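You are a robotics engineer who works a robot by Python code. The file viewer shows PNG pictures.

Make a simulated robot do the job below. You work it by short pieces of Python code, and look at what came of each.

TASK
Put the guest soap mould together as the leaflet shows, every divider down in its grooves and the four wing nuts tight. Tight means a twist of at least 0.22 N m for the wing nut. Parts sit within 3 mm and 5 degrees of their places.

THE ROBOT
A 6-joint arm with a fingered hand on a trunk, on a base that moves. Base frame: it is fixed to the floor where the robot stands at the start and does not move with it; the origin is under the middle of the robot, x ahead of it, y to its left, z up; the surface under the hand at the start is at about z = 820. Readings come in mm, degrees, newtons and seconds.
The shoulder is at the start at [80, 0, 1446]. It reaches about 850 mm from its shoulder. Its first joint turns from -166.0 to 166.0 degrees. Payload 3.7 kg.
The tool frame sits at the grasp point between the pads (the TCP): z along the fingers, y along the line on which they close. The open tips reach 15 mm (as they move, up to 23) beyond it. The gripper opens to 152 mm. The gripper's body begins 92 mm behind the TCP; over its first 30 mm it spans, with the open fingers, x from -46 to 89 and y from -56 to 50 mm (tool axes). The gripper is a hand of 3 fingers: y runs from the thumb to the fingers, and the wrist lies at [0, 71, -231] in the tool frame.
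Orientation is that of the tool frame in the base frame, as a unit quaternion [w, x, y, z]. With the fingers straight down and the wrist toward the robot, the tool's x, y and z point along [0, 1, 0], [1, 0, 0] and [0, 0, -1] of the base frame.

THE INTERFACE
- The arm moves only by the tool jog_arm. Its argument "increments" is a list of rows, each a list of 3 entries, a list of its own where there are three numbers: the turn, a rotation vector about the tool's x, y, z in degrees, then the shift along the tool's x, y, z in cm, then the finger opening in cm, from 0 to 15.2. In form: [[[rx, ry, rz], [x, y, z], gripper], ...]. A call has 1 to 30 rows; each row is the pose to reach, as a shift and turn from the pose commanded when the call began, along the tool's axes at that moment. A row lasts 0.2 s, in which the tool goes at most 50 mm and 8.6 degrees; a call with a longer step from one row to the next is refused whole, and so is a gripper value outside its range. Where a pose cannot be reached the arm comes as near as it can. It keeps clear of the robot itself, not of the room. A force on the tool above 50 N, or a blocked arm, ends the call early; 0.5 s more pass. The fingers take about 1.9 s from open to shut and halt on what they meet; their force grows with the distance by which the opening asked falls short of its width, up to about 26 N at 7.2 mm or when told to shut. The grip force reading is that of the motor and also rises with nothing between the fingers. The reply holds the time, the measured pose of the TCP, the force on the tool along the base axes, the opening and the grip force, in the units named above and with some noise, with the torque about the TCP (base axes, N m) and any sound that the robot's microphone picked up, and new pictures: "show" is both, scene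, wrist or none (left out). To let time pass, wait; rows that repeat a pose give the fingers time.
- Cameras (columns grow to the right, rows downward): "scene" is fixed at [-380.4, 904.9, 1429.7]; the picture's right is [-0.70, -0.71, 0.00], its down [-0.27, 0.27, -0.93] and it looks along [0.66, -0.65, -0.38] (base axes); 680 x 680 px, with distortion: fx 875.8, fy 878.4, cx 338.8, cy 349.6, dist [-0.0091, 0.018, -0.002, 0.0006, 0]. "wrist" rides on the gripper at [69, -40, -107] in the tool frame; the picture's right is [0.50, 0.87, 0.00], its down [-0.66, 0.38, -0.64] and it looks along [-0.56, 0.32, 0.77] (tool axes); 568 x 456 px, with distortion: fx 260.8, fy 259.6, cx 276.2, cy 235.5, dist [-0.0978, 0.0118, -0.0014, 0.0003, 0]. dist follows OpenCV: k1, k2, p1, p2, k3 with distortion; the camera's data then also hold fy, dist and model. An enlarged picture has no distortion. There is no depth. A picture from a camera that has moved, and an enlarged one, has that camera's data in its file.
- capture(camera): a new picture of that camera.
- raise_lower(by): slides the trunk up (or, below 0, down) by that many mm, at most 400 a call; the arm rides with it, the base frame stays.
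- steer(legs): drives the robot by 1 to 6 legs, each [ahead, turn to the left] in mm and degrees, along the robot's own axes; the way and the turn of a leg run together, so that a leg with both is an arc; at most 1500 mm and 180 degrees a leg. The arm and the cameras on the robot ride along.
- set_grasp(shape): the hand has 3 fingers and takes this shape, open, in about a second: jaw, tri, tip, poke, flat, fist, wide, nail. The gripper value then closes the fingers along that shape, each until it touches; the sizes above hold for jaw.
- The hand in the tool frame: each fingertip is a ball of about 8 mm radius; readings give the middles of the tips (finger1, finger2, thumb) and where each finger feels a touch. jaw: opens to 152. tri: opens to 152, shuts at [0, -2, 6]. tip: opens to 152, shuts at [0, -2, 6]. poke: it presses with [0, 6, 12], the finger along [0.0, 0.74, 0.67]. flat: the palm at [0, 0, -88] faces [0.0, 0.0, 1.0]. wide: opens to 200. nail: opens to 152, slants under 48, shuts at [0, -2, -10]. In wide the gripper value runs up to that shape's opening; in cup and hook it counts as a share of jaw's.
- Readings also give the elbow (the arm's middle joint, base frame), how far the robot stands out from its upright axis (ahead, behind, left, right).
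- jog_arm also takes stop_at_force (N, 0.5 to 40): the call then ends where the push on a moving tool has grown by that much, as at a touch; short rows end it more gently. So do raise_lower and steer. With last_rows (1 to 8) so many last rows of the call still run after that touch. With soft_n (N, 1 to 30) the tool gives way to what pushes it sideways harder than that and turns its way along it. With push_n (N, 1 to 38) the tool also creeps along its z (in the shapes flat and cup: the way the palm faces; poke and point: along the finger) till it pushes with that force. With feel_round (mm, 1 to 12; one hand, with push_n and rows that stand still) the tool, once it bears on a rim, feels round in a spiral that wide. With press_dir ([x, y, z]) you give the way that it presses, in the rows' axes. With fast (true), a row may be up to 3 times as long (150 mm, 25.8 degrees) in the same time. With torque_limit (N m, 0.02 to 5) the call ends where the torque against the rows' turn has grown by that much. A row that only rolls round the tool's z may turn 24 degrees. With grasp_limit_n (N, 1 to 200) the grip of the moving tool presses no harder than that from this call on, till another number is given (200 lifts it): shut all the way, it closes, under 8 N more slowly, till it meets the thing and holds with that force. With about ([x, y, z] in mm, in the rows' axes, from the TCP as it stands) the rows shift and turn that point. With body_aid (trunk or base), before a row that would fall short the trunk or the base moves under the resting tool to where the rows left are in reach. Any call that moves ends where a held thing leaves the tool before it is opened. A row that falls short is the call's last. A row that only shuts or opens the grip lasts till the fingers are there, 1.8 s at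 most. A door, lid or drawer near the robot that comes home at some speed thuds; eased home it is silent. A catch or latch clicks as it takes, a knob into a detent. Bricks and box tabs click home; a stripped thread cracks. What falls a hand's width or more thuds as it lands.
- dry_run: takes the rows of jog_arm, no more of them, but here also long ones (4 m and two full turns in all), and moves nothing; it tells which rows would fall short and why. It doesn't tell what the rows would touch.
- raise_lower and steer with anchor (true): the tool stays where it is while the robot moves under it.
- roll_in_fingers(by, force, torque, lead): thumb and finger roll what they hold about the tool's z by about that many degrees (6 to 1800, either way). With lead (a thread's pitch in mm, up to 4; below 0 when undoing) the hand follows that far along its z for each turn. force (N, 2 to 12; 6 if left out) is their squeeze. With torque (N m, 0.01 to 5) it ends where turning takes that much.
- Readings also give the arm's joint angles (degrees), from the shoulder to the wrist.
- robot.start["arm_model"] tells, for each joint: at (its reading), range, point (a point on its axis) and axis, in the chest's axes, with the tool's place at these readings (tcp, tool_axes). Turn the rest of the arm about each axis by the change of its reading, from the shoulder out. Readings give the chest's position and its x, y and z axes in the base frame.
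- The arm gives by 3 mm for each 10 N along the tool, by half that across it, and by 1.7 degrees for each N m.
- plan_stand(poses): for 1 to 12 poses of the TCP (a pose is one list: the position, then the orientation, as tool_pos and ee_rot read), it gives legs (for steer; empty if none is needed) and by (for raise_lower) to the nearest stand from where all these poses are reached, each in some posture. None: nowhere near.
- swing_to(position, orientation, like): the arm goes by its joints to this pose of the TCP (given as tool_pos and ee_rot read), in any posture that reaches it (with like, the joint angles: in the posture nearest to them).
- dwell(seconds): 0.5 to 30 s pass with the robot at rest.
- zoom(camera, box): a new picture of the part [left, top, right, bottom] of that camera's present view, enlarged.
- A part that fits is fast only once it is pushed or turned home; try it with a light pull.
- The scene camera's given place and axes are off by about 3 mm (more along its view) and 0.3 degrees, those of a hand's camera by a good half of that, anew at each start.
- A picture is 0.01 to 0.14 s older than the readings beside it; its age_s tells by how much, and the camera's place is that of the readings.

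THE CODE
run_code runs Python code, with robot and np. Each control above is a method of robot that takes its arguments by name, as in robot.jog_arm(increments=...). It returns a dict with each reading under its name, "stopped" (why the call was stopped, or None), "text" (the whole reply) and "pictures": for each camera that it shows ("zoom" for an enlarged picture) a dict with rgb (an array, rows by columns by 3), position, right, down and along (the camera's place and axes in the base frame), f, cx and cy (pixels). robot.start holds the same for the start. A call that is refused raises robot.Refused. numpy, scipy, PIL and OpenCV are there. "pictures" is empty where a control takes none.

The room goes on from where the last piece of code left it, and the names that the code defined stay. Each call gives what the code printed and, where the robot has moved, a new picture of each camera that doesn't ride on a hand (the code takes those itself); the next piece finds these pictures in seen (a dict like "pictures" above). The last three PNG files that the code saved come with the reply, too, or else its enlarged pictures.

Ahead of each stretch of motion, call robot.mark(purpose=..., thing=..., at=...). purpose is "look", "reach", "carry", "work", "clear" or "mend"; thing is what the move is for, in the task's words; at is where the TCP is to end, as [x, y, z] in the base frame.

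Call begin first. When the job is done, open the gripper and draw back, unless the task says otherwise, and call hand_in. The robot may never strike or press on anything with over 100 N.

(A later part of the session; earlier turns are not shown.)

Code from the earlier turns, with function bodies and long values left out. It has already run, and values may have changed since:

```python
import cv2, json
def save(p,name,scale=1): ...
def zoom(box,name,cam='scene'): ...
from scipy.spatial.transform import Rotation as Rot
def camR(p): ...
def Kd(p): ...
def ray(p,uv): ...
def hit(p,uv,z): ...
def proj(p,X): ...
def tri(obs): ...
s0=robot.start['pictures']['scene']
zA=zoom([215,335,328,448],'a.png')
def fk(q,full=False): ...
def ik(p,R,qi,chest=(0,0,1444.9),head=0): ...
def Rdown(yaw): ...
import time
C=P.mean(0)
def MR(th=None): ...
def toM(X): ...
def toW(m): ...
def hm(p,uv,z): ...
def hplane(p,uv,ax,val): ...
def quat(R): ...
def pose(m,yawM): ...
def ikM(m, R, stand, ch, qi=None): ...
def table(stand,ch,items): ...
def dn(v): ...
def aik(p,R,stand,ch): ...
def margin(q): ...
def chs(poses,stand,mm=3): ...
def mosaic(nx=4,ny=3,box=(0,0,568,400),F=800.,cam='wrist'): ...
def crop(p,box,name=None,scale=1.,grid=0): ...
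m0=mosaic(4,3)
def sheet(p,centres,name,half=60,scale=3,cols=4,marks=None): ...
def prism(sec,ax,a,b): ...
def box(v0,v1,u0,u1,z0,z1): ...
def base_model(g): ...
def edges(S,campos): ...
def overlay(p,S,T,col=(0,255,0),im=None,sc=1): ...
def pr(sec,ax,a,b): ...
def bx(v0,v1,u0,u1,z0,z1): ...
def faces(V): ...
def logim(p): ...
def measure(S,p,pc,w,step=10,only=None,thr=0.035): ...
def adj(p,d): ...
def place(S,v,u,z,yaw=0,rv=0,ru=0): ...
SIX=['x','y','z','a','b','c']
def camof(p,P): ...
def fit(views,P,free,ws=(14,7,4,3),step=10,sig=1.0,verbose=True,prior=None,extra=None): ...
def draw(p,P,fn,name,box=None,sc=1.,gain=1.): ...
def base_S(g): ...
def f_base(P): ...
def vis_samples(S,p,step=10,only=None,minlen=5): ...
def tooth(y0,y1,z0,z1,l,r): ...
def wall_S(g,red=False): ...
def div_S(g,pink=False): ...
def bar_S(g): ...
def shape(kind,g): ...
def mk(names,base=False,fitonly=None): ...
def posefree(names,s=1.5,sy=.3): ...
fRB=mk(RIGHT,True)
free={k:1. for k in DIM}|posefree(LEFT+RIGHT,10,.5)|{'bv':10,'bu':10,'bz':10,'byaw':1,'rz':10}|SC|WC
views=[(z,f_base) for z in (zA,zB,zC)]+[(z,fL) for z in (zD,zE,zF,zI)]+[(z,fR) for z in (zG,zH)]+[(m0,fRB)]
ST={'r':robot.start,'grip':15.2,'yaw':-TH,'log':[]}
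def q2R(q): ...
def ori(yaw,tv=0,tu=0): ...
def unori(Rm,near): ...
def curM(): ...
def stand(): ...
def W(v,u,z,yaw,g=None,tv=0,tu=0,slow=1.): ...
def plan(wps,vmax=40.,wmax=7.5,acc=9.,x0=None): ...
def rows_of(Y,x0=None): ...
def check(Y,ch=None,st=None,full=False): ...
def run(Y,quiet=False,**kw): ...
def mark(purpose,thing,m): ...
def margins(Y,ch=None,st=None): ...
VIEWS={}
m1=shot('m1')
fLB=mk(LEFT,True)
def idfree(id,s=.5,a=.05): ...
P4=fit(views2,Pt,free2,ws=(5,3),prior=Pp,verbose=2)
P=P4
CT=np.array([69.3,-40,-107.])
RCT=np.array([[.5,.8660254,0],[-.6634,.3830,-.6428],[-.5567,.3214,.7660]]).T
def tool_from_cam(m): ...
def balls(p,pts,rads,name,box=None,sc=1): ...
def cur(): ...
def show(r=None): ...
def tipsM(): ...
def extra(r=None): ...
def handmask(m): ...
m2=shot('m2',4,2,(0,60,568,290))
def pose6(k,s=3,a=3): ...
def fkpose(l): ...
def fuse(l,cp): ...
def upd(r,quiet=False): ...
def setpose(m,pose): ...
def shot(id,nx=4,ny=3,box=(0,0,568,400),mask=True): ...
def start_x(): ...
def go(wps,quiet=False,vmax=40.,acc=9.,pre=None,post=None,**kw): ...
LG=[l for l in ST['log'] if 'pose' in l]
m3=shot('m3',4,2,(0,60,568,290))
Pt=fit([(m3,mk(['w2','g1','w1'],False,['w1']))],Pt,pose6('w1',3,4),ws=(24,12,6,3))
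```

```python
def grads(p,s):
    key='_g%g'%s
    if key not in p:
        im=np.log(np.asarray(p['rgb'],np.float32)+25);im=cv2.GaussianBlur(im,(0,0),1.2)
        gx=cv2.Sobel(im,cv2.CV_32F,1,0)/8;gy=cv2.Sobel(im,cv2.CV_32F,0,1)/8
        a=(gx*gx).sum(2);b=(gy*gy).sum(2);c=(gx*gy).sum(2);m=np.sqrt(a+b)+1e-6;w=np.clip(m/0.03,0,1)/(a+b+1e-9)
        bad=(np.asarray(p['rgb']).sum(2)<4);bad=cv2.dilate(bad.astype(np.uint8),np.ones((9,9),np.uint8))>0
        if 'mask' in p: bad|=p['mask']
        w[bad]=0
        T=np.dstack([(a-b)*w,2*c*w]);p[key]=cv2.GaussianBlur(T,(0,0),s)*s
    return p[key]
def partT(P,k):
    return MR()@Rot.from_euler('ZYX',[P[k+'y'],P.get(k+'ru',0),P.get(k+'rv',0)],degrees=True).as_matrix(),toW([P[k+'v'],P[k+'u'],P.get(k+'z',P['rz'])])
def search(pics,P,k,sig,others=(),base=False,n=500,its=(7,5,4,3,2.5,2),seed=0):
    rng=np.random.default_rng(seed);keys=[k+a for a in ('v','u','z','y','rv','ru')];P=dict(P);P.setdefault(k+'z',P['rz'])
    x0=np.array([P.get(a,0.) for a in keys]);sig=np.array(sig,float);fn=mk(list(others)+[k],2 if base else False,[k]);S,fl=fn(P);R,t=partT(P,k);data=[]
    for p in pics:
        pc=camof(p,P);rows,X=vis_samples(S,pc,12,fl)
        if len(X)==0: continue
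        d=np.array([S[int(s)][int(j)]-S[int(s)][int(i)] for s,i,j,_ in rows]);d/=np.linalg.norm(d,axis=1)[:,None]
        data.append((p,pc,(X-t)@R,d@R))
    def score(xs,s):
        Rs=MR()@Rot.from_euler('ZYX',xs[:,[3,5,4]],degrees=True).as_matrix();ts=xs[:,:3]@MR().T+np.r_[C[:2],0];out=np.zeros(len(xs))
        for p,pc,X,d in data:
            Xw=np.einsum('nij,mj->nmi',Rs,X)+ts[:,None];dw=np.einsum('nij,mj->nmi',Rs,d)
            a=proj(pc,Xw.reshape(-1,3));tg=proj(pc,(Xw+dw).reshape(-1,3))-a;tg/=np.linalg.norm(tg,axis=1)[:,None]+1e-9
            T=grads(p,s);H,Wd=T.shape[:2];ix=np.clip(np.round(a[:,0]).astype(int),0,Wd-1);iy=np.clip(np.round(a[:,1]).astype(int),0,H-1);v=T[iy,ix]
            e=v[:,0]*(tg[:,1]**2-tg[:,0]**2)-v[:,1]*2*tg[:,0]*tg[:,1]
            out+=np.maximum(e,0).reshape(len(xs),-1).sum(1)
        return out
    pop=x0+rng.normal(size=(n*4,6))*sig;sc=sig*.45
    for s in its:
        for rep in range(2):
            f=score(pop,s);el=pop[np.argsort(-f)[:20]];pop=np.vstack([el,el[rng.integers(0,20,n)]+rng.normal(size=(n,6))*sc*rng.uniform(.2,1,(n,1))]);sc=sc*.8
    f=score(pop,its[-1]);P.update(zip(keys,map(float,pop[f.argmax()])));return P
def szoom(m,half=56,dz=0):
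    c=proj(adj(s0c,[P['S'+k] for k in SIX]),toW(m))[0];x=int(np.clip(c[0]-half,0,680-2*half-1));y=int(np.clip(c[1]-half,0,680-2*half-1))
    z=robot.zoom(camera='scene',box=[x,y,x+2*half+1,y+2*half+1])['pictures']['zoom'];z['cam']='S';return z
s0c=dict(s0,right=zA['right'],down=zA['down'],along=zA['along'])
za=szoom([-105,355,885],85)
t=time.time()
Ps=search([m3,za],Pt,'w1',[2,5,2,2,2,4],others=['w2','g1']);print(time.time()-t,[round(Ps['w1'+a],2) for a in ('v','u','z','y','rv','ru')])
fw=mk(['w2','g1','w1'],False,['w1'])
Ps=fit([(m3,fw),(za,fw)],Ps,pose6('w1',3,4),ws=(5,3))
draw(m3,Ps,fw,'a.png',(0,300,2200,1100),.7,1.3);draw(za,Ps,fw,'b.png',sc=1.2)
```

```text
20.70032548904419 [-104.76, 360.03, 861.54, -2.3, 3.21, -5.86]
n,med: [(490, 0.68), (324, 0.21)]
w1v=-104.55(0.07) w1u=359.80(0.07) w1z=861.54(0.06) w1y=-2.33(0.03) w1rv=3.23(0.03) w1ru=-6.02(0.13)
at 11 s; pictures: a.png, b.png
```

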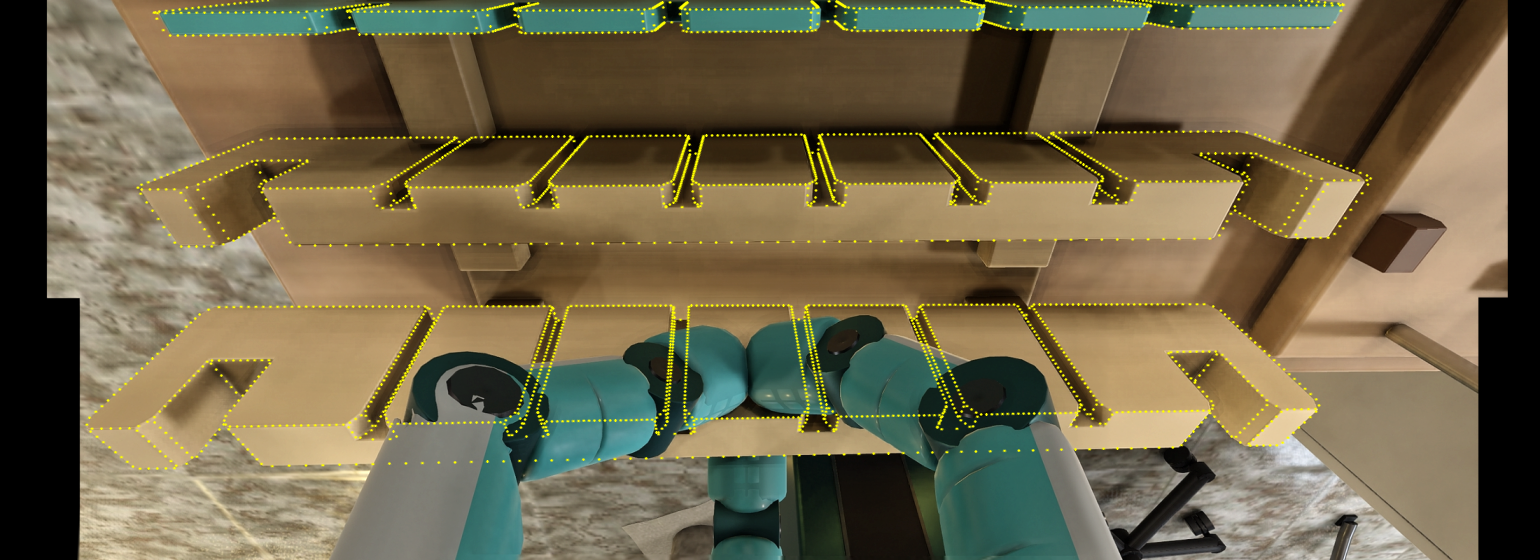

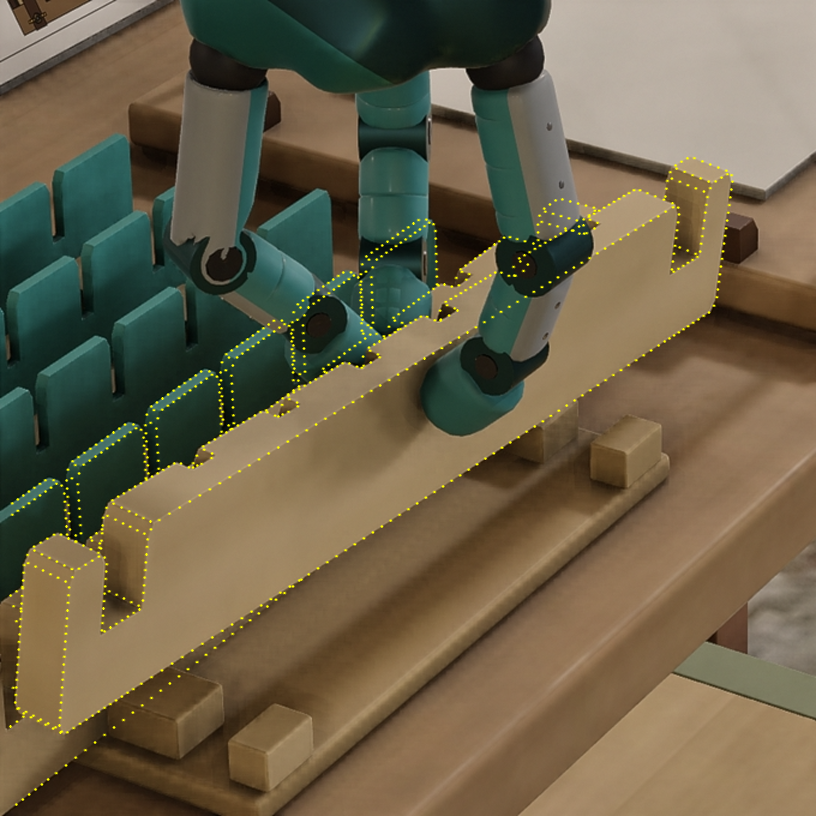

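```python
def vtool(m,P):
    d=[P.get(m['id']+'_'+k,0.) for k in SIX];return tool_from_cam(adj(m,d))
def inhand(m,P,k):
    p,R=vtool(m,P);Rk,tk=partT(P,k);return R.T@Rk,R.T@(tk-p)
def toolfor(H,v,u,z,yaw,near,rv=0,ru=0):
    Rk=MR()@Rot.from_euler('ZYX',[yaw,ru,rv],degrees=True).as_matrix();R=Rk@H[0].T;p=toW([v,u,z])-R@H[1]
    return np.r_[toM(p),unori(MR().T@R,near)]
def WX(x,g=None,slow=1.,dz=0): return W(x[0],x[1],x[2]+dz,x[3],g,x[4],x[5],slow)
def setcmd(m,P):
    p,R=vtool(m,P);ST['cmd']=np.r_[toM(p),unori(MR().T@R,ST['yaw'])];print('visual tool',ST['cmd'],'minus fused',ST['cmd']-curM())
H=inhand(m3,Ps,'w1');setcmd(m3,Ps)
x=toolfor(H,P['bv']-90.6,P['bu'],P['bz']+19,P['byaw'],-120);print(x)
r=go([W(-95,310,921,-119,tv=x[4]*.4,tu=x[5]*.6),W(x[0],90,922,x[3],tv=x[4],tu=x[5]),WX(x)],vmax=32,acc=6);extra()
def predict(P,k,H):
    p,R=cur();Rk=MR().T@R@H[0];t=toM(p+R@H[1]);y,ru,rv=Rot.from_matrix(Rk).as_euler('ZYX',degrees=True)
    return dict(P,**{k+'v':t[0],k+'u':t[1],k+'z':t[2],k+'y':y,k+'rv':rv,k+'ru':ru})
def pk(P,k): return np.array([P.get(k+a,0.) for a in ('v','u','z','y','rv','ru')])
m4=shot('m4',4,3,(0,0,568,330))
Pt=predict(P,'w1',H);print('pred',pk(Pt,'w1'))
fb=mk(['w1'],True,[]);fw=mk(['w1'],2,['w1'])
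Pt=fit([(m4,fb)],Pt,idfree('m4',1.5,.15),ws=(12,6,3),verbose=2)
za=szoom([-88,5,880],80)
Ps=search([m4,za],Pt,'w1',[1.5,2,1.5,1,1.5,2],base=True,n=250,its=(5,3,2))
Ps=fit([(m4,fw),(za,fw)],Ps,pose6('w1',3,4),ws=(5,3))
draw(m4,Ps,fw,'a.png',(0,0,2200,1100),.7,1.1);draw(za,Ps,fw,'b.png',sc=1.2)
```

```text
visual tool [ -99.28  356.01  902.12 -120.28   -0.11   -0.1 ] minus fused [ 0.25 -0.79 -1.17 -0.01 -0.04  0.03]
[ -78.51    3.76  897.32 -118.05   -6.13   -3.34]
t 15.0 M [ -76.65    3.31  900.13 -117.95   -6.03   -3.41] F [ 0.2  0.  -1.1] T [ 0.03 -0.02  0.  ] gap 17.1 gf 17.9 stop: None
  rows 17 margin 14 err [ 1.86 -0.45  2.81  0.11  0.1  -0.08]
fingertips: [[6.9, 4.2, 1.5], [-18.0, 9.5, 7.1], [0.0, -8.2, 0.6]] | touch: [[2.3, 6.1, 9.1], [-13.5, 7.6, 5.9], [-2.6, -3.8, 1.7]] | joint angles: [14.2, 19.5, 0.0, 78.3, 34.7, -99.9, 95.9]
pred [-86.23   4.55 860.2    0.17  -0.06  -0.09]
n,med: [(187, 0.21)]
m4_x=2.33(0.44) m4_y=-0.63(0.28) m4_z=1.02(0.20) m4_a=-0.05(0.10) m4_b=0.03(0.10) m4_c=0.01(0.05)
n,med: [(443, 0.48), (296, 0.27)]
w1v=-85.99(0.07) w1u=2.69(0.07) w1z=859.73(0.06) w1y=-0.07(0.04) w1rv=0.52(0.04) w1ru=-0.33(0.14)
at 15 s; pictures: scene, a.png, b.png
```

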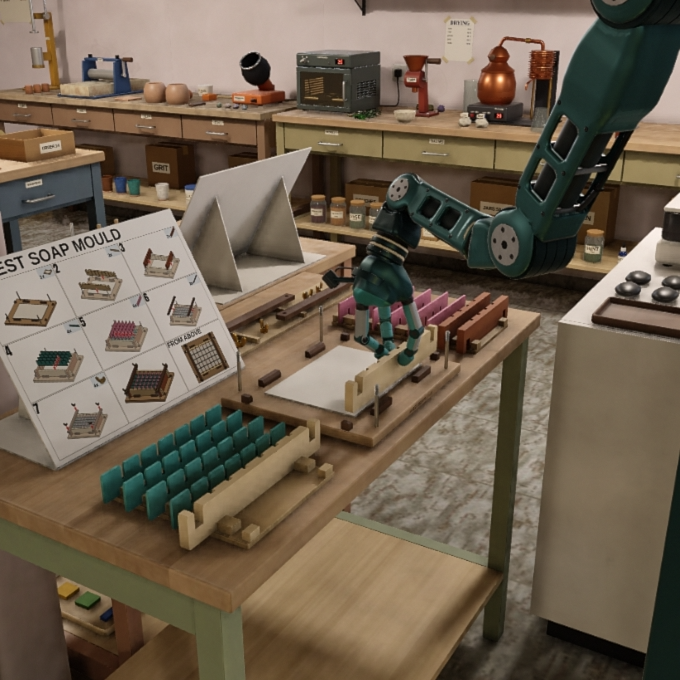

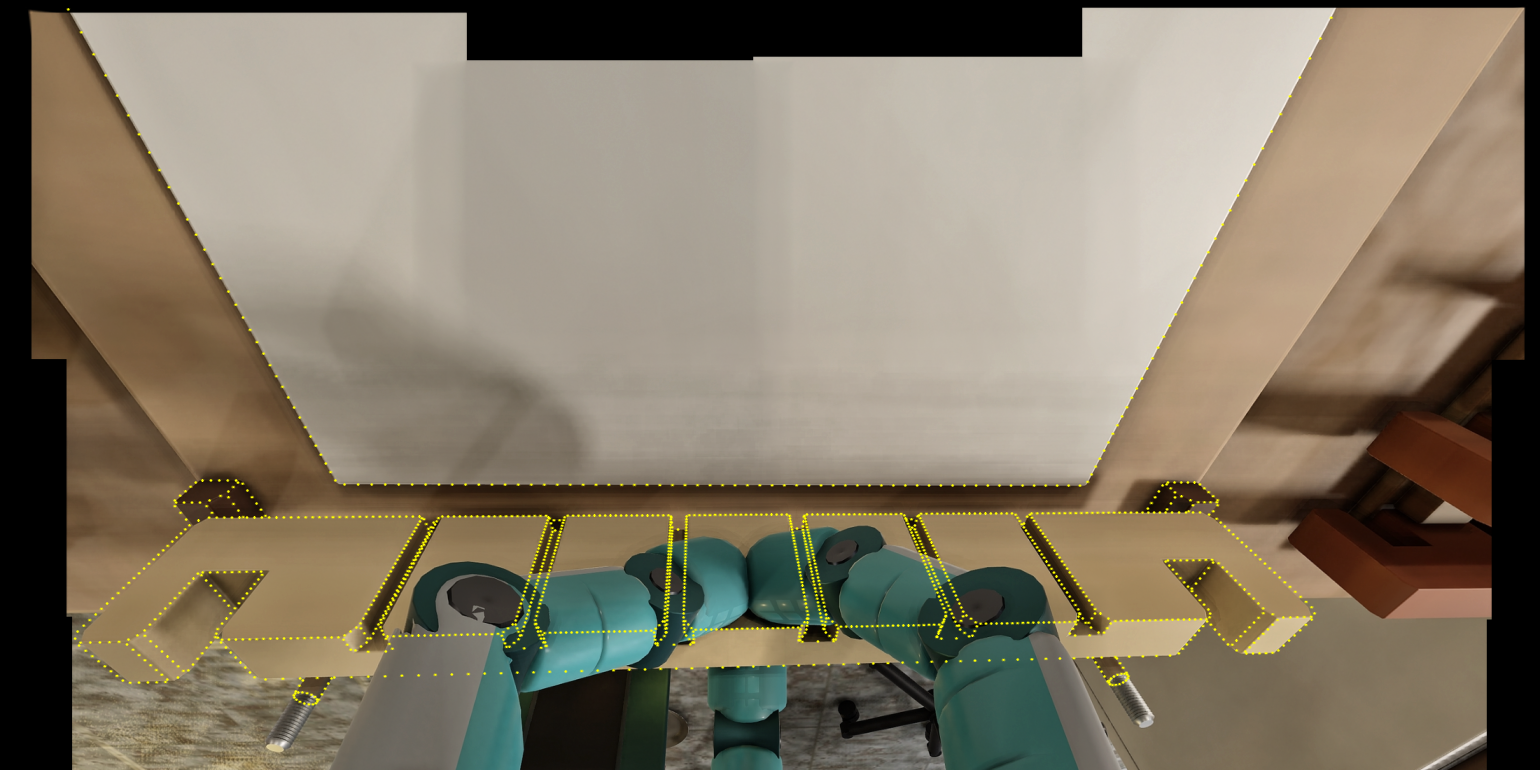

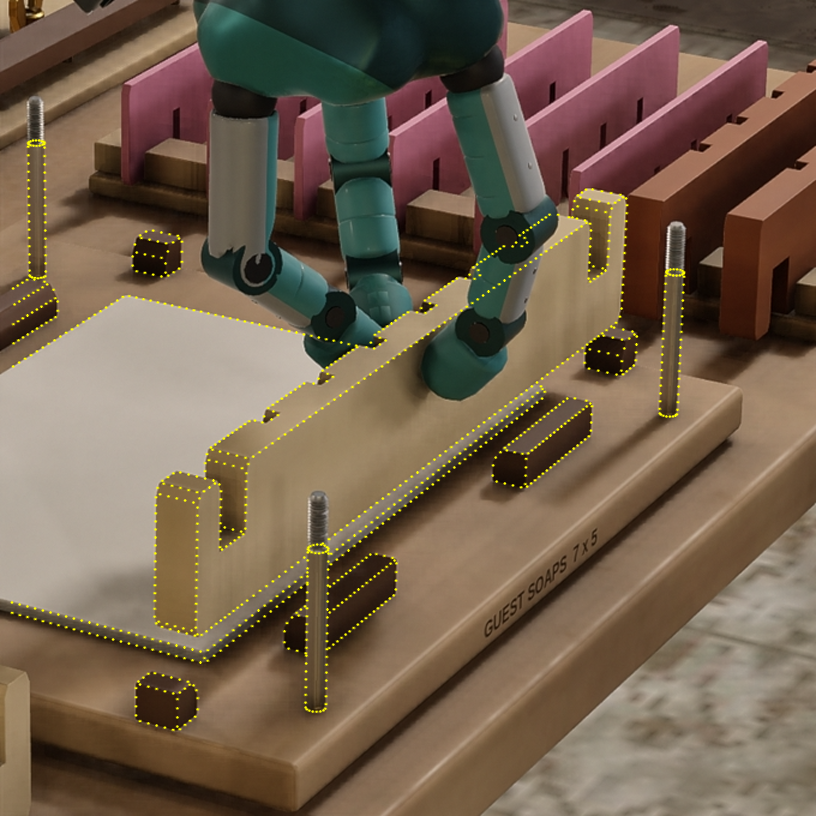

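```python
H=inhand(m4,Ps,'w1');setcmd(m4,Ps)
x=toolfor(H,P['bv']-90.6,P['bu'],P['bz'],P['byaw'],-120);print(x)
r=go([WX(x,dz=15,slow=.12),WX(x,dz=-2.5,slow=.09)],stop_at_force=4);extra()
m5=shot('m5',4,2,(0,90,568,330))
Pt=predict(P,'w1',H);print('pred',pk(Pt,'w1'))
Pt=fit([(m5,fb)],Pt,idfree('m5',1.5,.15),ws=(12,6,3),verbose=2)
za=szoom([-88,5,865],80)
Ps=search([m5,za],Pt,'w1',[1.5,2,1.5,1,1,2],base=True,n=250,its=(5,3,2))
Ps=fit([(m5,fw),(za,fw)],Ps,pose6('w1',3,4),ws=(5,3))
draw(m5,Ps,fw,'a.png',(0,400,2200,1100),.6,1.1);draw(za,Ps,fw,'b.png',sc=1.)
```

```text
visual tool [ -76.94    0.83  899.19 -117.93   -6.08   -3.45] minus fused [-0.29 -2.48 -0.94  0.01 -0.05 -0.03]
[ -78.87    3.58  877.83 -117.83   -6.4    -3.98]
t 17.0 M [ -79.56    6.8   882.67 -117.96   -6.29   -3.74] F [ 1.5 -0.1 -0.1] T [ 0.02 -0.07  0.04] gap 17.1 gf 17.7 stop: stopped in row 7: the force on the tool changed by as much as was asked; the commanded pose now lies on the row's line, as far along as the tool got
  rows 7 margin 16 err [-0.68  3.22  7.35 -0.13  0.11  0.24]
fingertips: [[6.9, 4.2, 1.5], [-18.0, 9.5, 7.1], [0.5, -6.7, 0.5]] | touch: [[2.3, 5.8, 9.2], [-14.1, 7.7, 6.1], [-2.8, -4.0, 2.2]] | joint angles: [13.7, 18.8, 0.0, 75.6, 34.0, -96.9, 94.4] | stopped in row 7: the force on the tool changed by as much as was asked; the commanded pose now lies on the row's line, as far along as the tool got
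pred [-88.76   8.46 843.24  -0.08   0.23  -0.11]
n,med: [(196, 0.48)]
m5_x=2.13(0.43) m5_y=-1.21(0.24) m5_z=1.24(0.17) m5_a=-0.08(0.10) m5_b=0.05(0.10) m5_c=-0.05(0.04)
n,med: [(468, 0.51), (252, 0.34)]
w1v=-88.41(0.08) w1u=6.20(0.07) w1z=841.43(0.06) w1y=0.01(0.04) w1rv=1.06(0.04) w1ru=-1.67(0.14)
at 17 s; pictures: scene, a.png, b.png
```

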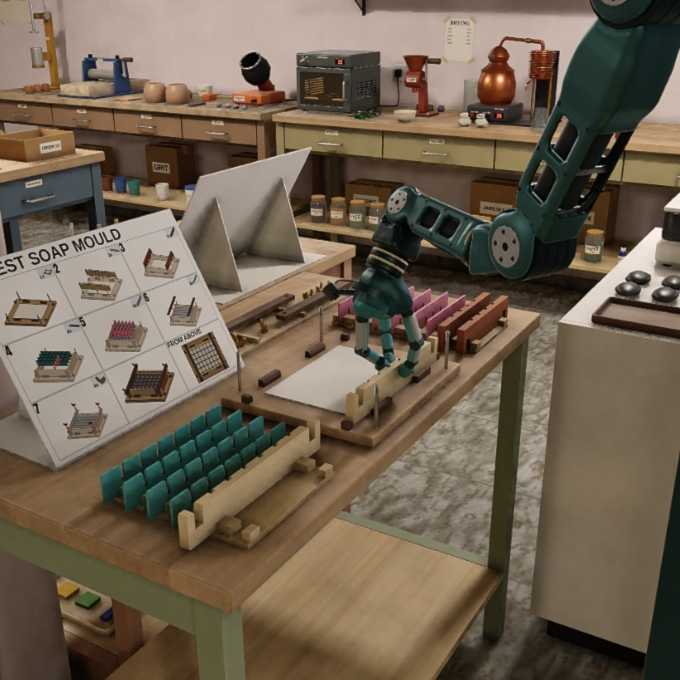

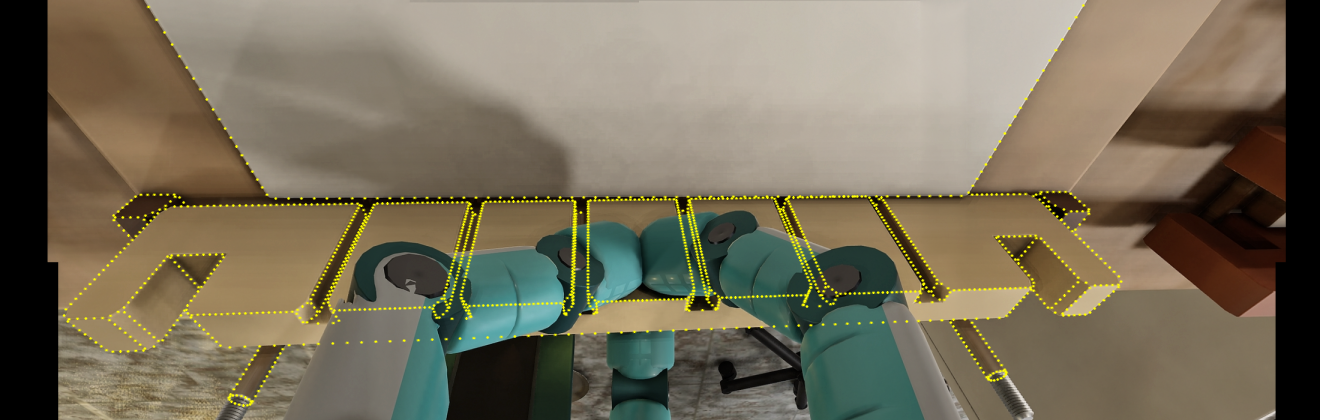

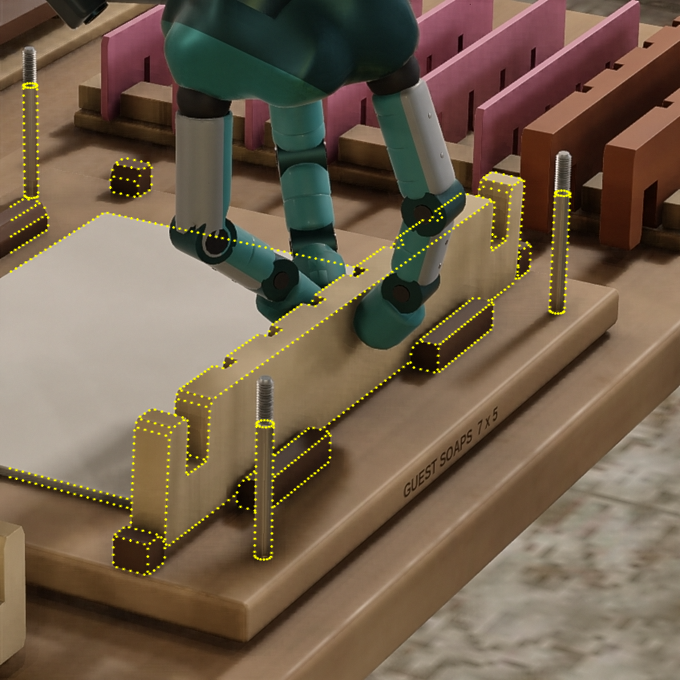

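```python
H=inhand(m5,Ps,'w1');setcmd(m5,Ps)
x=toolfor(H,P['bv']-90.6,P['bu']-0.1,P['bz'],P['byaw'],-120);print(x)
r=go([WX(x,dz=-1.5,slow=.06)],stop_at_force=7);extra()
Pt=predict(P,'w1',H);print('pred',pk(Pt,'w1'))
za=szoom([-88,5,865],80)
Ps=fit([(za,fw)],Pt,pose6('w1',1,1),ws=(8,5,3));draw(za,Ps,fw,'b.png',sc=1.)
```

```text
visual tool [ -79.67    4.47  881.21 -117.9    -6.37   -3.75] minus fused [-0.11 -2.33 -1.46  0.06 -0.08 -0.01]
[ -78.25    3.97  877.94 -117.87   -8.04   -4.81]
t 18.2 M [ -78.48    6.08  879.19 -117.76   -7.85   -4.96] F [0.6 0.5 1.1] T [-0.    0.03  0.02] gap 17.2 gf 17.7 stop: None
  rows 5 margin 18 err [-0.23  2.1   2.75  0.1   0.19 -0.15]
fingertips: [[6.9, 4.2, 1.5], [-18.0, 9.5, 7.1], [0.5, -6.7, 0.5]] | touch: [[1.5, 6.2, 8.0], [-13.9, 8.0, 6.0], [-3.5, -3.5, 2.3]] | joint angles: [12.6, 19.9, 0.0, 73.4, 32.2, -96.3, 94.9]
pred [-88.26   6.96 839.62   0.18  -0.13  -0.18]
n,med: [(244, 0.2)]
w1v=-88.91(0.46) w1u=6.70(0.83) w1z=839.38(0.42) w1y=0.13(0.07) w1rv=0.07(0.09) w1ru=-0.50(0.39)
at 18 s; pictures: scene, b.png
```

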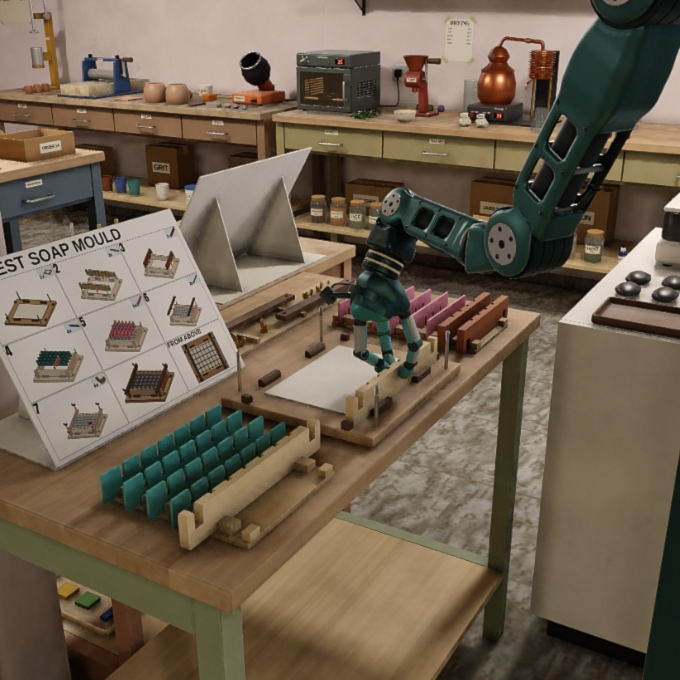

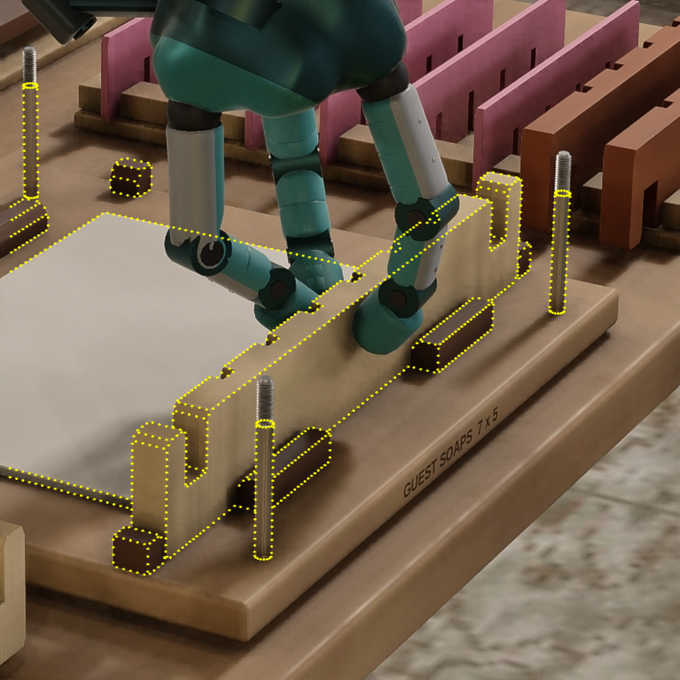

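```python
ST['grip']=4.0
x0=curM()
Ya=plan([W(-76,8,905,-119,4.0,tv=-6,tu=-4,slow=.4),W(-62,120,925,-100),W(-50,270,915,-50,3.4),W(-62.4,355.5,893,0,3.2)],x0=x0)
check(Ya,full=True)
Yb=plan([W(-62.4,355.5,871,0)],x0=Ya[-1][:6]);check(Yb)
Yc=plan([W(-62.4,355.5,895,0,slow=.3),W(-55,355,918,-8),W(-25,320,935,-70),W(20,200,962,-115),W(70,40,962,-172),W(88,5,935,-180),W(88,5,902,-180)],x0=Yb[-1][:6]);check(Yc,full=True)
ST['grip']=0
```

```text
[ -78.    6.  885. -118.   -7.   -5.    4.] [ 13.  20.  75.  33. -97.  96.] 18
[ -77.    7.  899. -119.   -7.   -4.    4.] [ 13.  19.  79.  34. -99.  98.] 16
[ -74.   16.  911. -118.   -5.   -3.    4.] [  13.   18.   83.   36. -101.   98.] 14
[ -70.   40.  918. -114.   -3.   -2.    4.] [  11.   17.   86.   38. -102.   98.] 13
[ -67.   73.  922. -109.   -1.   -1.    4.] [   7.   16.   88.   40. -103.   97.] 12
[ -63.  111.  925. -102.   -0.   -0.    4.] [   2.   15.   89.   41. -104.   96.] 11
[-60. 142. 925. -95.   0.   0.   4.] [  -3.   16.   88.   41. -105.   93.] 10
[-57. 169. 924. -87.   0.   0.   4.] [  -7.   17.   86.   41. -107.   90.] 8
[-55. 192. 922. -80.   0.   0.   4.] [ -10.   18.   84.   41. -108.   87.] 7
[-53. 214. 921. -73.   0.   0.   4.] [ -14.   20.   81.   40. -110.   83.] 5
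[-51. 233. 919. -65.   0.   0.   4.] [ -17.   22.   77.   40. -111.   78.] 4
[-50. 252. 917. -58.   0.   0.   3.] [ -20.   24.   74.   38. -113.   74.] 2
[-50. 269. 915. -51.   0.   0.   3.] [ -23.   26.   70.   37. -114.   69.] 1
[-50. 284. 913. -43.   0.   0.   3.] [ -25.   28.   66.   35. -116.   63.] -1
[-51. 299. 910. -36.   0.   0.   3.] [ -28.   30.   62.   33. -116.   57.] -1
[-53. 312. 907. -29.   0.   0.   3.] [ -30.   32.   57.   30. -117.   51.] -2
[-55. 325. 904. -21.   0.   0.   3.] [ -32.   34.   53.   27. -117.   45.] -2
[-57. 336. 900. -14.   0.   0.   3.] [ -35.   36.   48.   24. -117.   39.] -2
[-59. 345. 897.  -8.   0.   0.   3.] [ -36.   38.   45.   21. -117.   34.] -2
[-61. 351. 895.  -4.   0.   0.   3.] [ -38.   39.   42.   19. -116.   30.] -1
[-62. 354. 894.  -1.   0.   0.   3.] [ -38.   40.   40.   17. -116.   27.] -1
[-62. 355. 893.  -0.   0.   0.   3.] [ -39.   40.   39.   17. -116.   26.] -1
22 rows; min margin -2.4 at row 16; max joint step 6
3 rows; min margin 1.3 at row 0; max joint step 7
[-62. 356. 877.   0.   0.   0.   4.] [ -39.   43.   29.   16. -109.   24.] 6
[-62. 356. 889.   0.   0.   0.   4.] [ -39.   41.   37.   17. -114.   26.] 1
[-62. 355. 902.  -1.   0.   0.   4.] [ -39.   39.   43.   18. -118.   28.] -3
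[-58. 355. 913.  -5.   0.   0.   4.] [ -38.   39.   46.   20. -120.   32.] -5
[-54. 355. 919. -10.   0.   0.   4.] [ -37.   39.   48.   23. -120.   38.] -5
[-49. 353. 923. -17.   0.   0.   4.] [ -36.   38.   50.   27. -119.   45.] -4
[-46. 351. 926. -25.   0.   0.   4.] [ -35.   37.   53.   30. -117.   52.] -2
[-43. 347. 927. -32.   0.   0.   4.] [ -33.   35.   56.   33. -115.   59.] 0
[-40. 343. 929. -40.   0.   0.   4.] [ -32.   34.   59.   36. -113.   65.] 2
[-37. 339. 930. -47.   0.   0.   4.] [ -31.   33.   62.   38. -110.   72.] 5
[-33. 334. 931. -54.   0.   0.   4.] [ -30.   31.   64.   39. -107.   78.] 8
[-30. 328. 932. -62.   0.   0.   4.] [ -29.   30.   67.   40. -104.   84.] 11
[-25. 321. 935. -69.   0.   0.   4.] [ -28.   28.   70.   41. -101.   90.] 14
[-20. 310. 938. -77.   0.   0.   4.] [-26.  27.  73.  41. -99.  95.] 16
[-13. 294. 944. -84.   0.   0.   4.] [-24.  26.  76.  40. -97. 100.] 18
[ -5. 274. 950. -92.   0.   0.   4.] [-21.  26.  78.  40. -95. 105.] 20
[  3. 250. 956. -99.   0.   0.   4.] [-18.  25.  80.  39. -94. 109.] 21
[  12.  225.  960. -107.    0.    0.    4.] [-15.  25.  81.  38. -92. 113.] 23
[  19.  203.  962. -114.    0.    0.    4.] [-13.  25.  82.  37. -89. 117.] 26
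[  26.  183.  962. -122.    0.    0.    4.] [-11.  25.  82.  35. -86. 122.] 29
[  32.  163.  962. -129.    0.    0.    4.] [ -9.  25.  82.  33. -83. 126.] 32
[  37.  144.  962. -136.    0.    0.    4.] [ -7.  25.  82.  31. -81. 131.] 34
[  42.  124.  962. -144.    0.    0.    4.] [ -5.  25.  82.  28. -78. 136.] 36
[  48.  104.  962. -151.    0.    0.    4.] [ -4.  26.  81.  25. -75. 141.] 31
[  55.   83.  962. -159.    0.    0.    4.] [ -2.  26.  79.  22. -72. 146.] 26
[  62.   60.  962. -166.    0.    0.    4.] [ -1.  28.  77.  19. -69. 151.] 21
[  73.   34.  961. -174.    0.    0.    4.] [  1.  30.  72.  15. -65. 156.] 16
[  86.    9.  945. -179.    0.    0.    4.] [  3.  34.  63.  14. -59. 159.] 13
[  88.    5.  923. -180.    0.    0.    4.] [  3.  35.  56.  14. -53. 158.] 14
[  88.    5.  908. -180.    0.    0.    4.] [  3.  36.  51.  15. -49. 156.] 16
[  88.    5.  902. -180.    0.    0.    4.] [  3.  36.  49.  15. -48. 156.] 16
31 rows; min margin -4.9 at row 3; max joint step 10
at 18 s; pictures: none, as the robot has not moved
```

```python
x0=curM();ST['cmd']=None
mark('clear','long wall',[-76,8,905])
r=go(np.array([np.r_[x0,g] for g in (2.6,3.4,4.0)]),quiet=True);show();extra()
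mark('reach','second long wall',[-62.4,355.5,871])
r=go([W(-76,8,905,-119,4.0,tv=-6,tu=-4,slow=.4),W(-55,120,925,-100),W(-36,270,908,-50,3.2),W(-57,355.5,888,0,3.0)]);extra()
m6=shot('m6',4,3)
P.update(w1v=P['bv']-90.8,w1u=P['bu'],w1z=P['bz'],w1y=P['byaw'])
fL2=mk(['w1','w2','g1','g2','g3','g4'],True)
Pt=fit([(m6,fL2)],P,idfree('m6',1.5,.15),ws=(16,8,4,3),verbose=2)
draw(m6,Pt,fL2,'a.png',(0,0,2200,1500),.6,1.1)
```

```text
t 19.8 M [ -78.2     5.07  878.91 -117.82   -7.86   -5.01] F [-0.1  0.1  0.6] T [ 0.02 -0.01  0.  ] gap 38.5 gf 0.0 stop: None
mean force: [0.06, 0.03, 0.82] | fingertips: [[24.4, 14.3, 5.9], [-24.5, 13.8, 5.9], [0.1, -28.1, 5.9]] | joint angles: [12.7, 20.0, 0.0, 73.2, 32.1, -96.2, 94.8]
t 24.5 M [-57.17 355.84 886.74   0.    -0.04   0.02] F [-0.1  0.5  0.2] T [0.02 0.   0.02] gap 29.1 gf 0.0 stop: None
  rows 22 margin 1 err [-0.17  0.34 -1.26  0.   -0.04  0.02]
fingertips: [[21.1, 11.8, 7.5], [-20.4, 11.7, 5.1], [0.0, -23.1, 6.9]] | joint angles: [-38.4, 43.3, 0.0, 31.1, 16.2, -111.2, 24.6]
n,med: [(599, 0.55)]
m6_x=2.53(0.19) m6_y=-1.60(0.17) m6_z=0.08(0.11) m6_a=0.04(0.05) m6_b=-0.03(0.06) m6_c=-0.10(0.05)
at 25 s; pictures: scene, a.png
```

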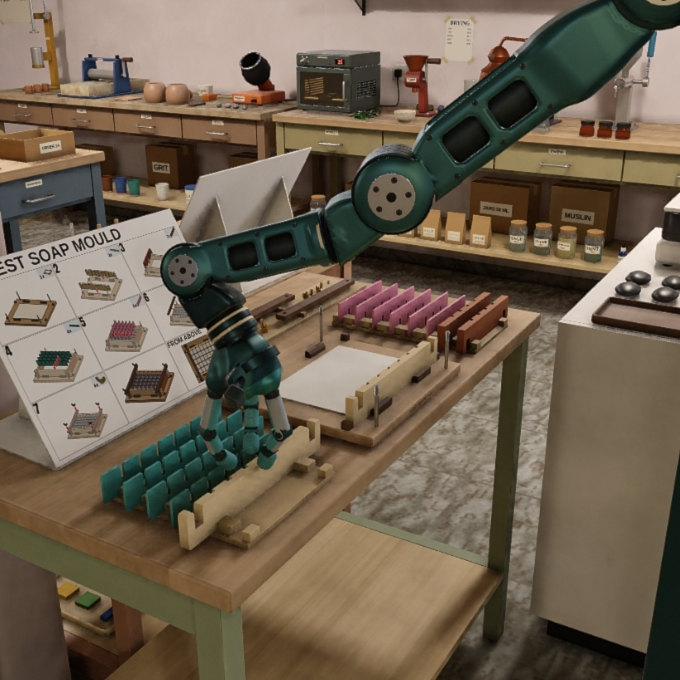

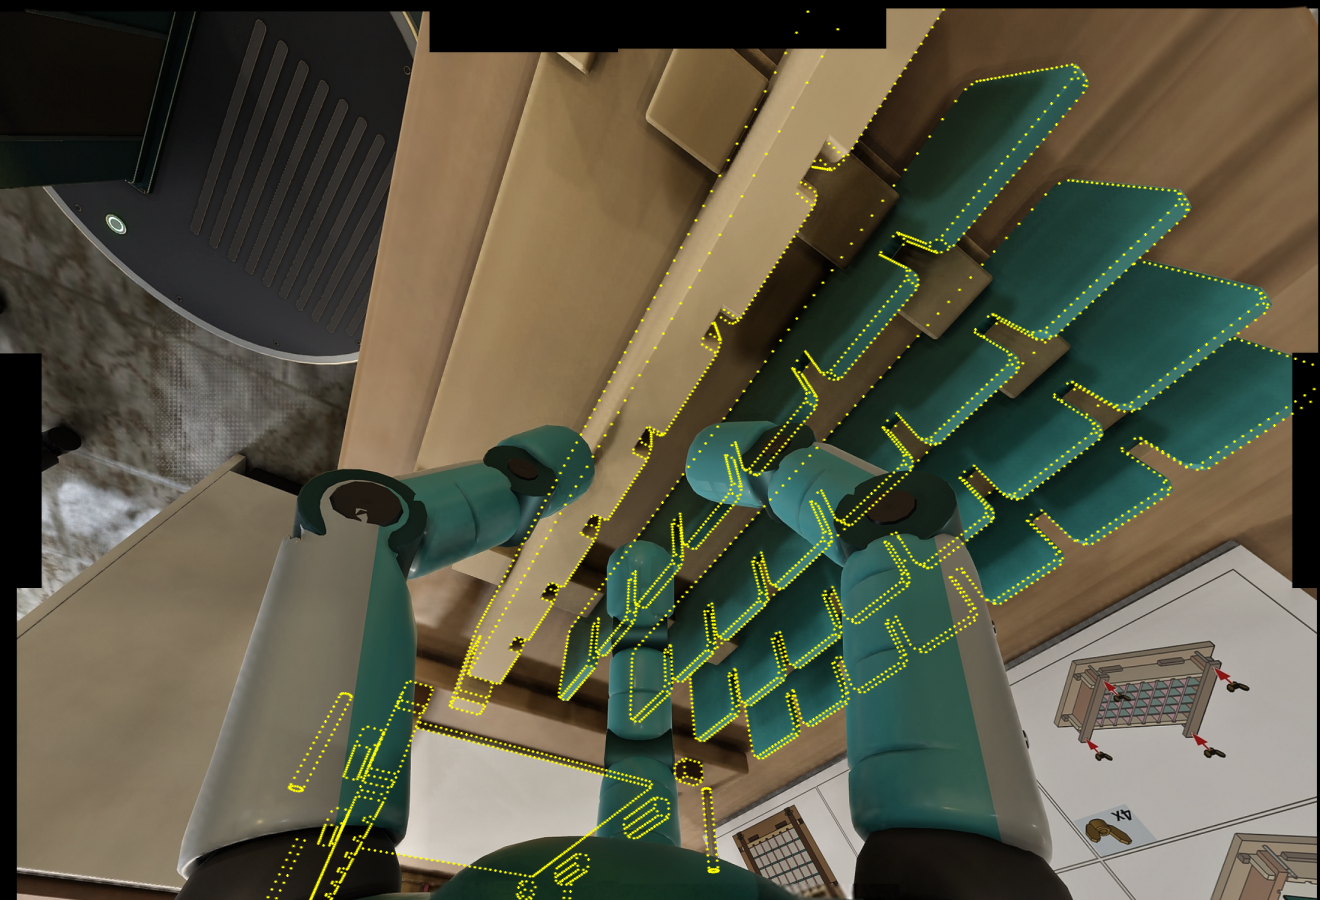

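```python
HM=np.zeros((1700,2200),np.uint8)
cv2.fillPoly(HM,[np.array([(285,1470),(460,900),(485,790),(600,740),(800,735),(930,690),(1075,715),(1150,690),(1280,690),(1400,740),(1530,770),(1610,830),(1630,900),(1775,1460),(1775,1699),(285,1699)])],1)
cv2.fillPoly(HM,[np.array([(770,1010),(900,950),(1000,900),(995,1370),(770,1400)]),np.array([(1135,890),(1260,930),(1325,990),(1325,1400),(1140,1370)])],0)
HM=HM>0
def shot(id,nx=4,ny=3,box=(0,0,568,400),mask=True):
    m=mosaic(nx,ny,box);m['cam']='W';m['id']=id;m['r']=ST['log'][-1];setpose(m,cur());VIEWS[id]=m
    if mask: m['mask']=HM
    return m
for m in (m1,m2,m3,m4,m5,m6): m['mask']=HM
Pb=dict(P4);Pb.update({k:Pt[k] for k in Pt if k.startswith('m6_')})
for id,d in {'m0':(0,0,0),'m1':(0,0,0),'m2':(.9,-1,1),'m3':(.85,-1,.7),'m4':(2.3,-.6,1),'m5':(2.1,-1.2,1.2)}.items():
    Pb.update({id+'_'+k:v for k,v in zip(SIX,list(d)+[0,0,0])})
def f_w2g1(P): return mk(['w2','g1'],True)(P)
def f_w1held(pose):
    def fn(P):
        S,fl=f_base(P);s=place(wall_S(P),*pose);return S+s,fl+[False]*len(s)
    return fn
fL3=mk(['w2','g1','g2','g3','g4'],True)
vw=views+[(m1,fLB),(m2,f_w2g1),(m3,f_w2g1),(m4,f_w1held([-86,2.7,859.7,0,.5,0])),(m5,f_w1held([-88.4,6.2,841.4,0,1,-1.7])),(m6,fL3)]
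for m,fn in [(m0,fRB),(m1,fLB)]: Pb=fit([(m,fn)],Pb,idfree(m['id'],2,.2),ws=(8,4),verbose=2)
fr=dict(free)
for i in range(7): fr|=idfree(f'm{i}',.5,.07)
Pp=dict(Pb);[Pp.update({k:0}) for k in fr if k[0] in 'SW' or '_' in k]
t=time.time();P5=fit(vw,Pb,fr,ws=(4,3),prior=Pp,verbose=2,step=14);print(time.time()-t)
```

```text
n,med: [(1718, 0.34)]
m0_x=0.86(0.21) m0_y=0.50(0.13) m0_z=0.76(0.08) m0_a=-0.03(0.02) m0_b=0.01(0.04) m0_c=-0.01(0.03)
n,med: [(1222, 0.72)]
m1_x=1.31(0.20) m1_y=-1.07(0.14) m1_z=0.91(0.11) m1_a=-0.17(0.06) m1_b=-0.08(0.05) m1_c=0.06(0.04)
n,med: [(289, 0.26), (358, 0.64), (248, 0.53), (388, 0.38), (238, 0.28), (695, 0.44), (865, 0.38), (643, 0.12), (486, 0.2), (1255, 0.25), (934, 0.41), (969, 0.4), (905, 0.48), (139, 0.16), (122, 0.37), (913, 0.38)]
lv=82.40(0.12) lu=116.39(0.16) lz=3.48(0.13) s0=97.75(0.15) s1=109.49(0.15) sh=11.75(0.12) sc=3.35(0.15) scz=4.55(0.18) su0=45.32(0.18) su1=95.08(0.22) e0=146.00(0.24) e1=157.70(0.23) ev0=83.28(0.14) ev1=97.11(0.19) tv=124.29(0.15) tu=124.39(0.17) tr=2.96(0.06) th=51.00(1.00) t=13.71(0.04) H=45.57(0.10) gd=4.99(0.06) gw=5.24(0.06) gf=1.94(0.09) gz=3.25(0.27) nf=1.91(0.12) nz=2.60(0.34) nw=15.14(0.19) pit=34.06(0.04) ncl=124.38(0.15) ncr=90.54(0.48) Ll=290.50(0.35) Lr=223.10(0.63) dt=3.76(0.02) dH=41.19(0.10) dw=5.52(0.07) df=1.83(0.09) dz=3.28(0.17) dc=1.78(0.16) dcz=2.79(0.34) Lg=242.90(0.28) Lp=174.87(0.49) w1v=-88.11(1.42) w1u=4.83(0.95) w1y=0.06(0.50) w2v=-67.65(0.28) w2u=355.21(0.29) w2y=0.07(0.06) g1v=-29.63(0.29) g1u=355.34(0.29) g1y=0.08(0.06) g2v=8.49(0.30) g2u=355.40(0.30) g2y=0.09(0.07) g3v=46.61(0.32) g3u=355.41(0.31) g3y=0.08(0.07) g4v=84.58(0.35) g4u=355.55(0.33) g4y=0.04(0.08) r1v=-104.82(0.60) r1u=-326.68(0.69) r1y=0.11(0.08) r2v=-66.81(0.60) r2u=-326.64(0.72) r2y=0.06(0.09) p1v=-28.72(0.60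) p1u=-326.27(0.78) p1y=0.07(0.11) p2v=9.35(0.61) p2u=-326.27(0.75) p2y=0.08(0.11) p3v=47.35(0.63) p3u=-326.07(0.82) p3y=0.10(0.14) p4v=85.45(0.64) p4u=-326.02(0.83) p4y=0.07(0.13) p5v=123.54(0.67) p5u=-325.99(0.83) p5y=0.09(0.14) p6v=161.62(0.69) p6u=-325.90(0.85) p6y=0.15(0.18) bv=2.53(0.35) bu=5.81(0.34) bz=839.26(1.07) byaw=0.10(0.06) rz=828.32(1.07) Sx=0.82(1.15) Sy=-0.31(1.10) Sz=-3.18(1.34) Sa=-0.07(0.02) Sb=-0.23(0.05) Sc=0.05(0.03) Wx=2.15(0.27) Wy=-1.41(0.71) Wz=0.24(0.83) Wa=-0.08(0.04) Wb=0.13(0.05) Wc=0.07(0.05) m0_x=-0.21(0.39) m0_y=0.60(0.34) m0_z=-0.07(0.30) m0_a=0.03(0.04) m0_b=0.01(0.05) m0_c=-0.01(0.04) m1_x=0.23(0.28) m1_y=0.27(0.26) m1_z=-0.20(0.24) m1_a=-0.08(0.05) m1_b=-0.01(0.04) m1_c=0.08(0.04) m2_x=-0.34(0.28) m2_y=-0.06(0.25) m2_z=0.01(0.24) m2_a=-0.06(0.05) m2_b=-0.02(0.04) m2_c=-0.01(0.04) m3_x=-0.25(0.29) m3_y=0.08(0.26) m3_z=-0.40(0.25) m3_a=-0.03(0.05) m3_b=-0.01(0.04) m3_c=-0.03(0.04) m4_x=0.30(0.34) m4_y=-0.01(0.29) m4_z=0.14(0.29) m4_a=0.01(0.06) m4_b=0.01(0.06) m4_c=0.01(0.05) m5_x=0.13(0.34) m5_y=-0.41(0.29) m5_z=0.46(0.29) m5_a=0.02(0.06) m5_b=0.02(0.06) m5_c=-0.04(0.04) m6_x=0.34(0.41) m6_y=-0.60(0.35) m6_z=0.09(0.31) m6_a=0.09(0.05) m6_b=0.02(0.04) m6_c=0.01(0.04)
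109.07797265052795
at 25 s; pictures: none, as the robot has not moved
```

```python
P=P5;P.update(w1v=P['bv']-90.5,w1u=P['bu'],w1z=P['bz'],w1y=P['byaw'])
setcmd(m6,P)
r=go([W(-63.3,355.2,880,0.07,2.9,slow=.2),W(-63.5,355.2,869.8,0.07,2.9,slow=.1)],stop_at_force=4);print(tipsM())
if r['stopped'] is None:
    x=ST['cmd'];r=go([np.r_[x,0]]*3,grasp_limit_n=12);extra();print(tipsM())
za=szoom([-67,355,875],85);fw=mk(['g1','w2'],False,['w2'])
Ps=fit([(za,fw)],dict(P,w2z=P['rz']),pose6('w2',1,2)|{'w2z':.2},ws=(8,5,3));draw(za,Ps,fw,'b.png',sc=1.)
zoom([170,130,390,290],'a.png','wrist');
```

```text
visual tool [-57.13 356.54 886.16   0.01  -0.07   0.11] minus fused [ 0.05  0.7  -0.58  0.01 -0.03  0.09]
t 25.9 M [-64.41 352.84 869.17  -0.04  -0.11   0.02] F [ 0.4 -0.6 -0.3] T [-0.02 -0.01 -0.02] gap 28.6 gf 0.0 stop: None
  rows 5 margin 4 err [-0.91 -2.36 -0.63 -0.11 -0.11  0.02]
[[-53.01 373.03 862.85]
 [-52.74 332.43 864.04]
 [-87.53 352.86 862.31]]
t 27.2 M [-63.71 352.94 868.7   -0.05  -0.01   0.04] F [ 0.7  0.1 -0.8] T [ 0.   -0.02  0.02] gap 17.2 gf 12.2 stop: None
  rows 3 margin 4 err [-0.21 -2.26 -1.1  -0.12 -0.01  0.04]
mean force: [0.6, 0.16, 0.1] | fingertips: [[10.2, 6.7, 4.3], [-11.0, 5.8, 4.1], [1.0, -19.2, 6.7]] | touch: [[11.4, 0.3, 7.6], [-10.3, 0.1, 7.7], [0.0, -14.3, 6.0]] | joint angles: [-38.5, 43.8, 0.0, 25.8, 15.8, -106.5, 23.3]
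[[-57.   363.14 864.41]
 [-57.92 341.94 864.6 ]
 [-82.91 353.96 862.01]]
n,med: [(306, 0.27)]
w2v=-66.89(0.26) w2u=354.61(0.33) w2z=828.39(0.19) w2y=0.07(0.06) w2rv=0.02(0.08) w2ru=-4.93(0.28)
at 27 s; pictures: scene, b.png, a.png
```

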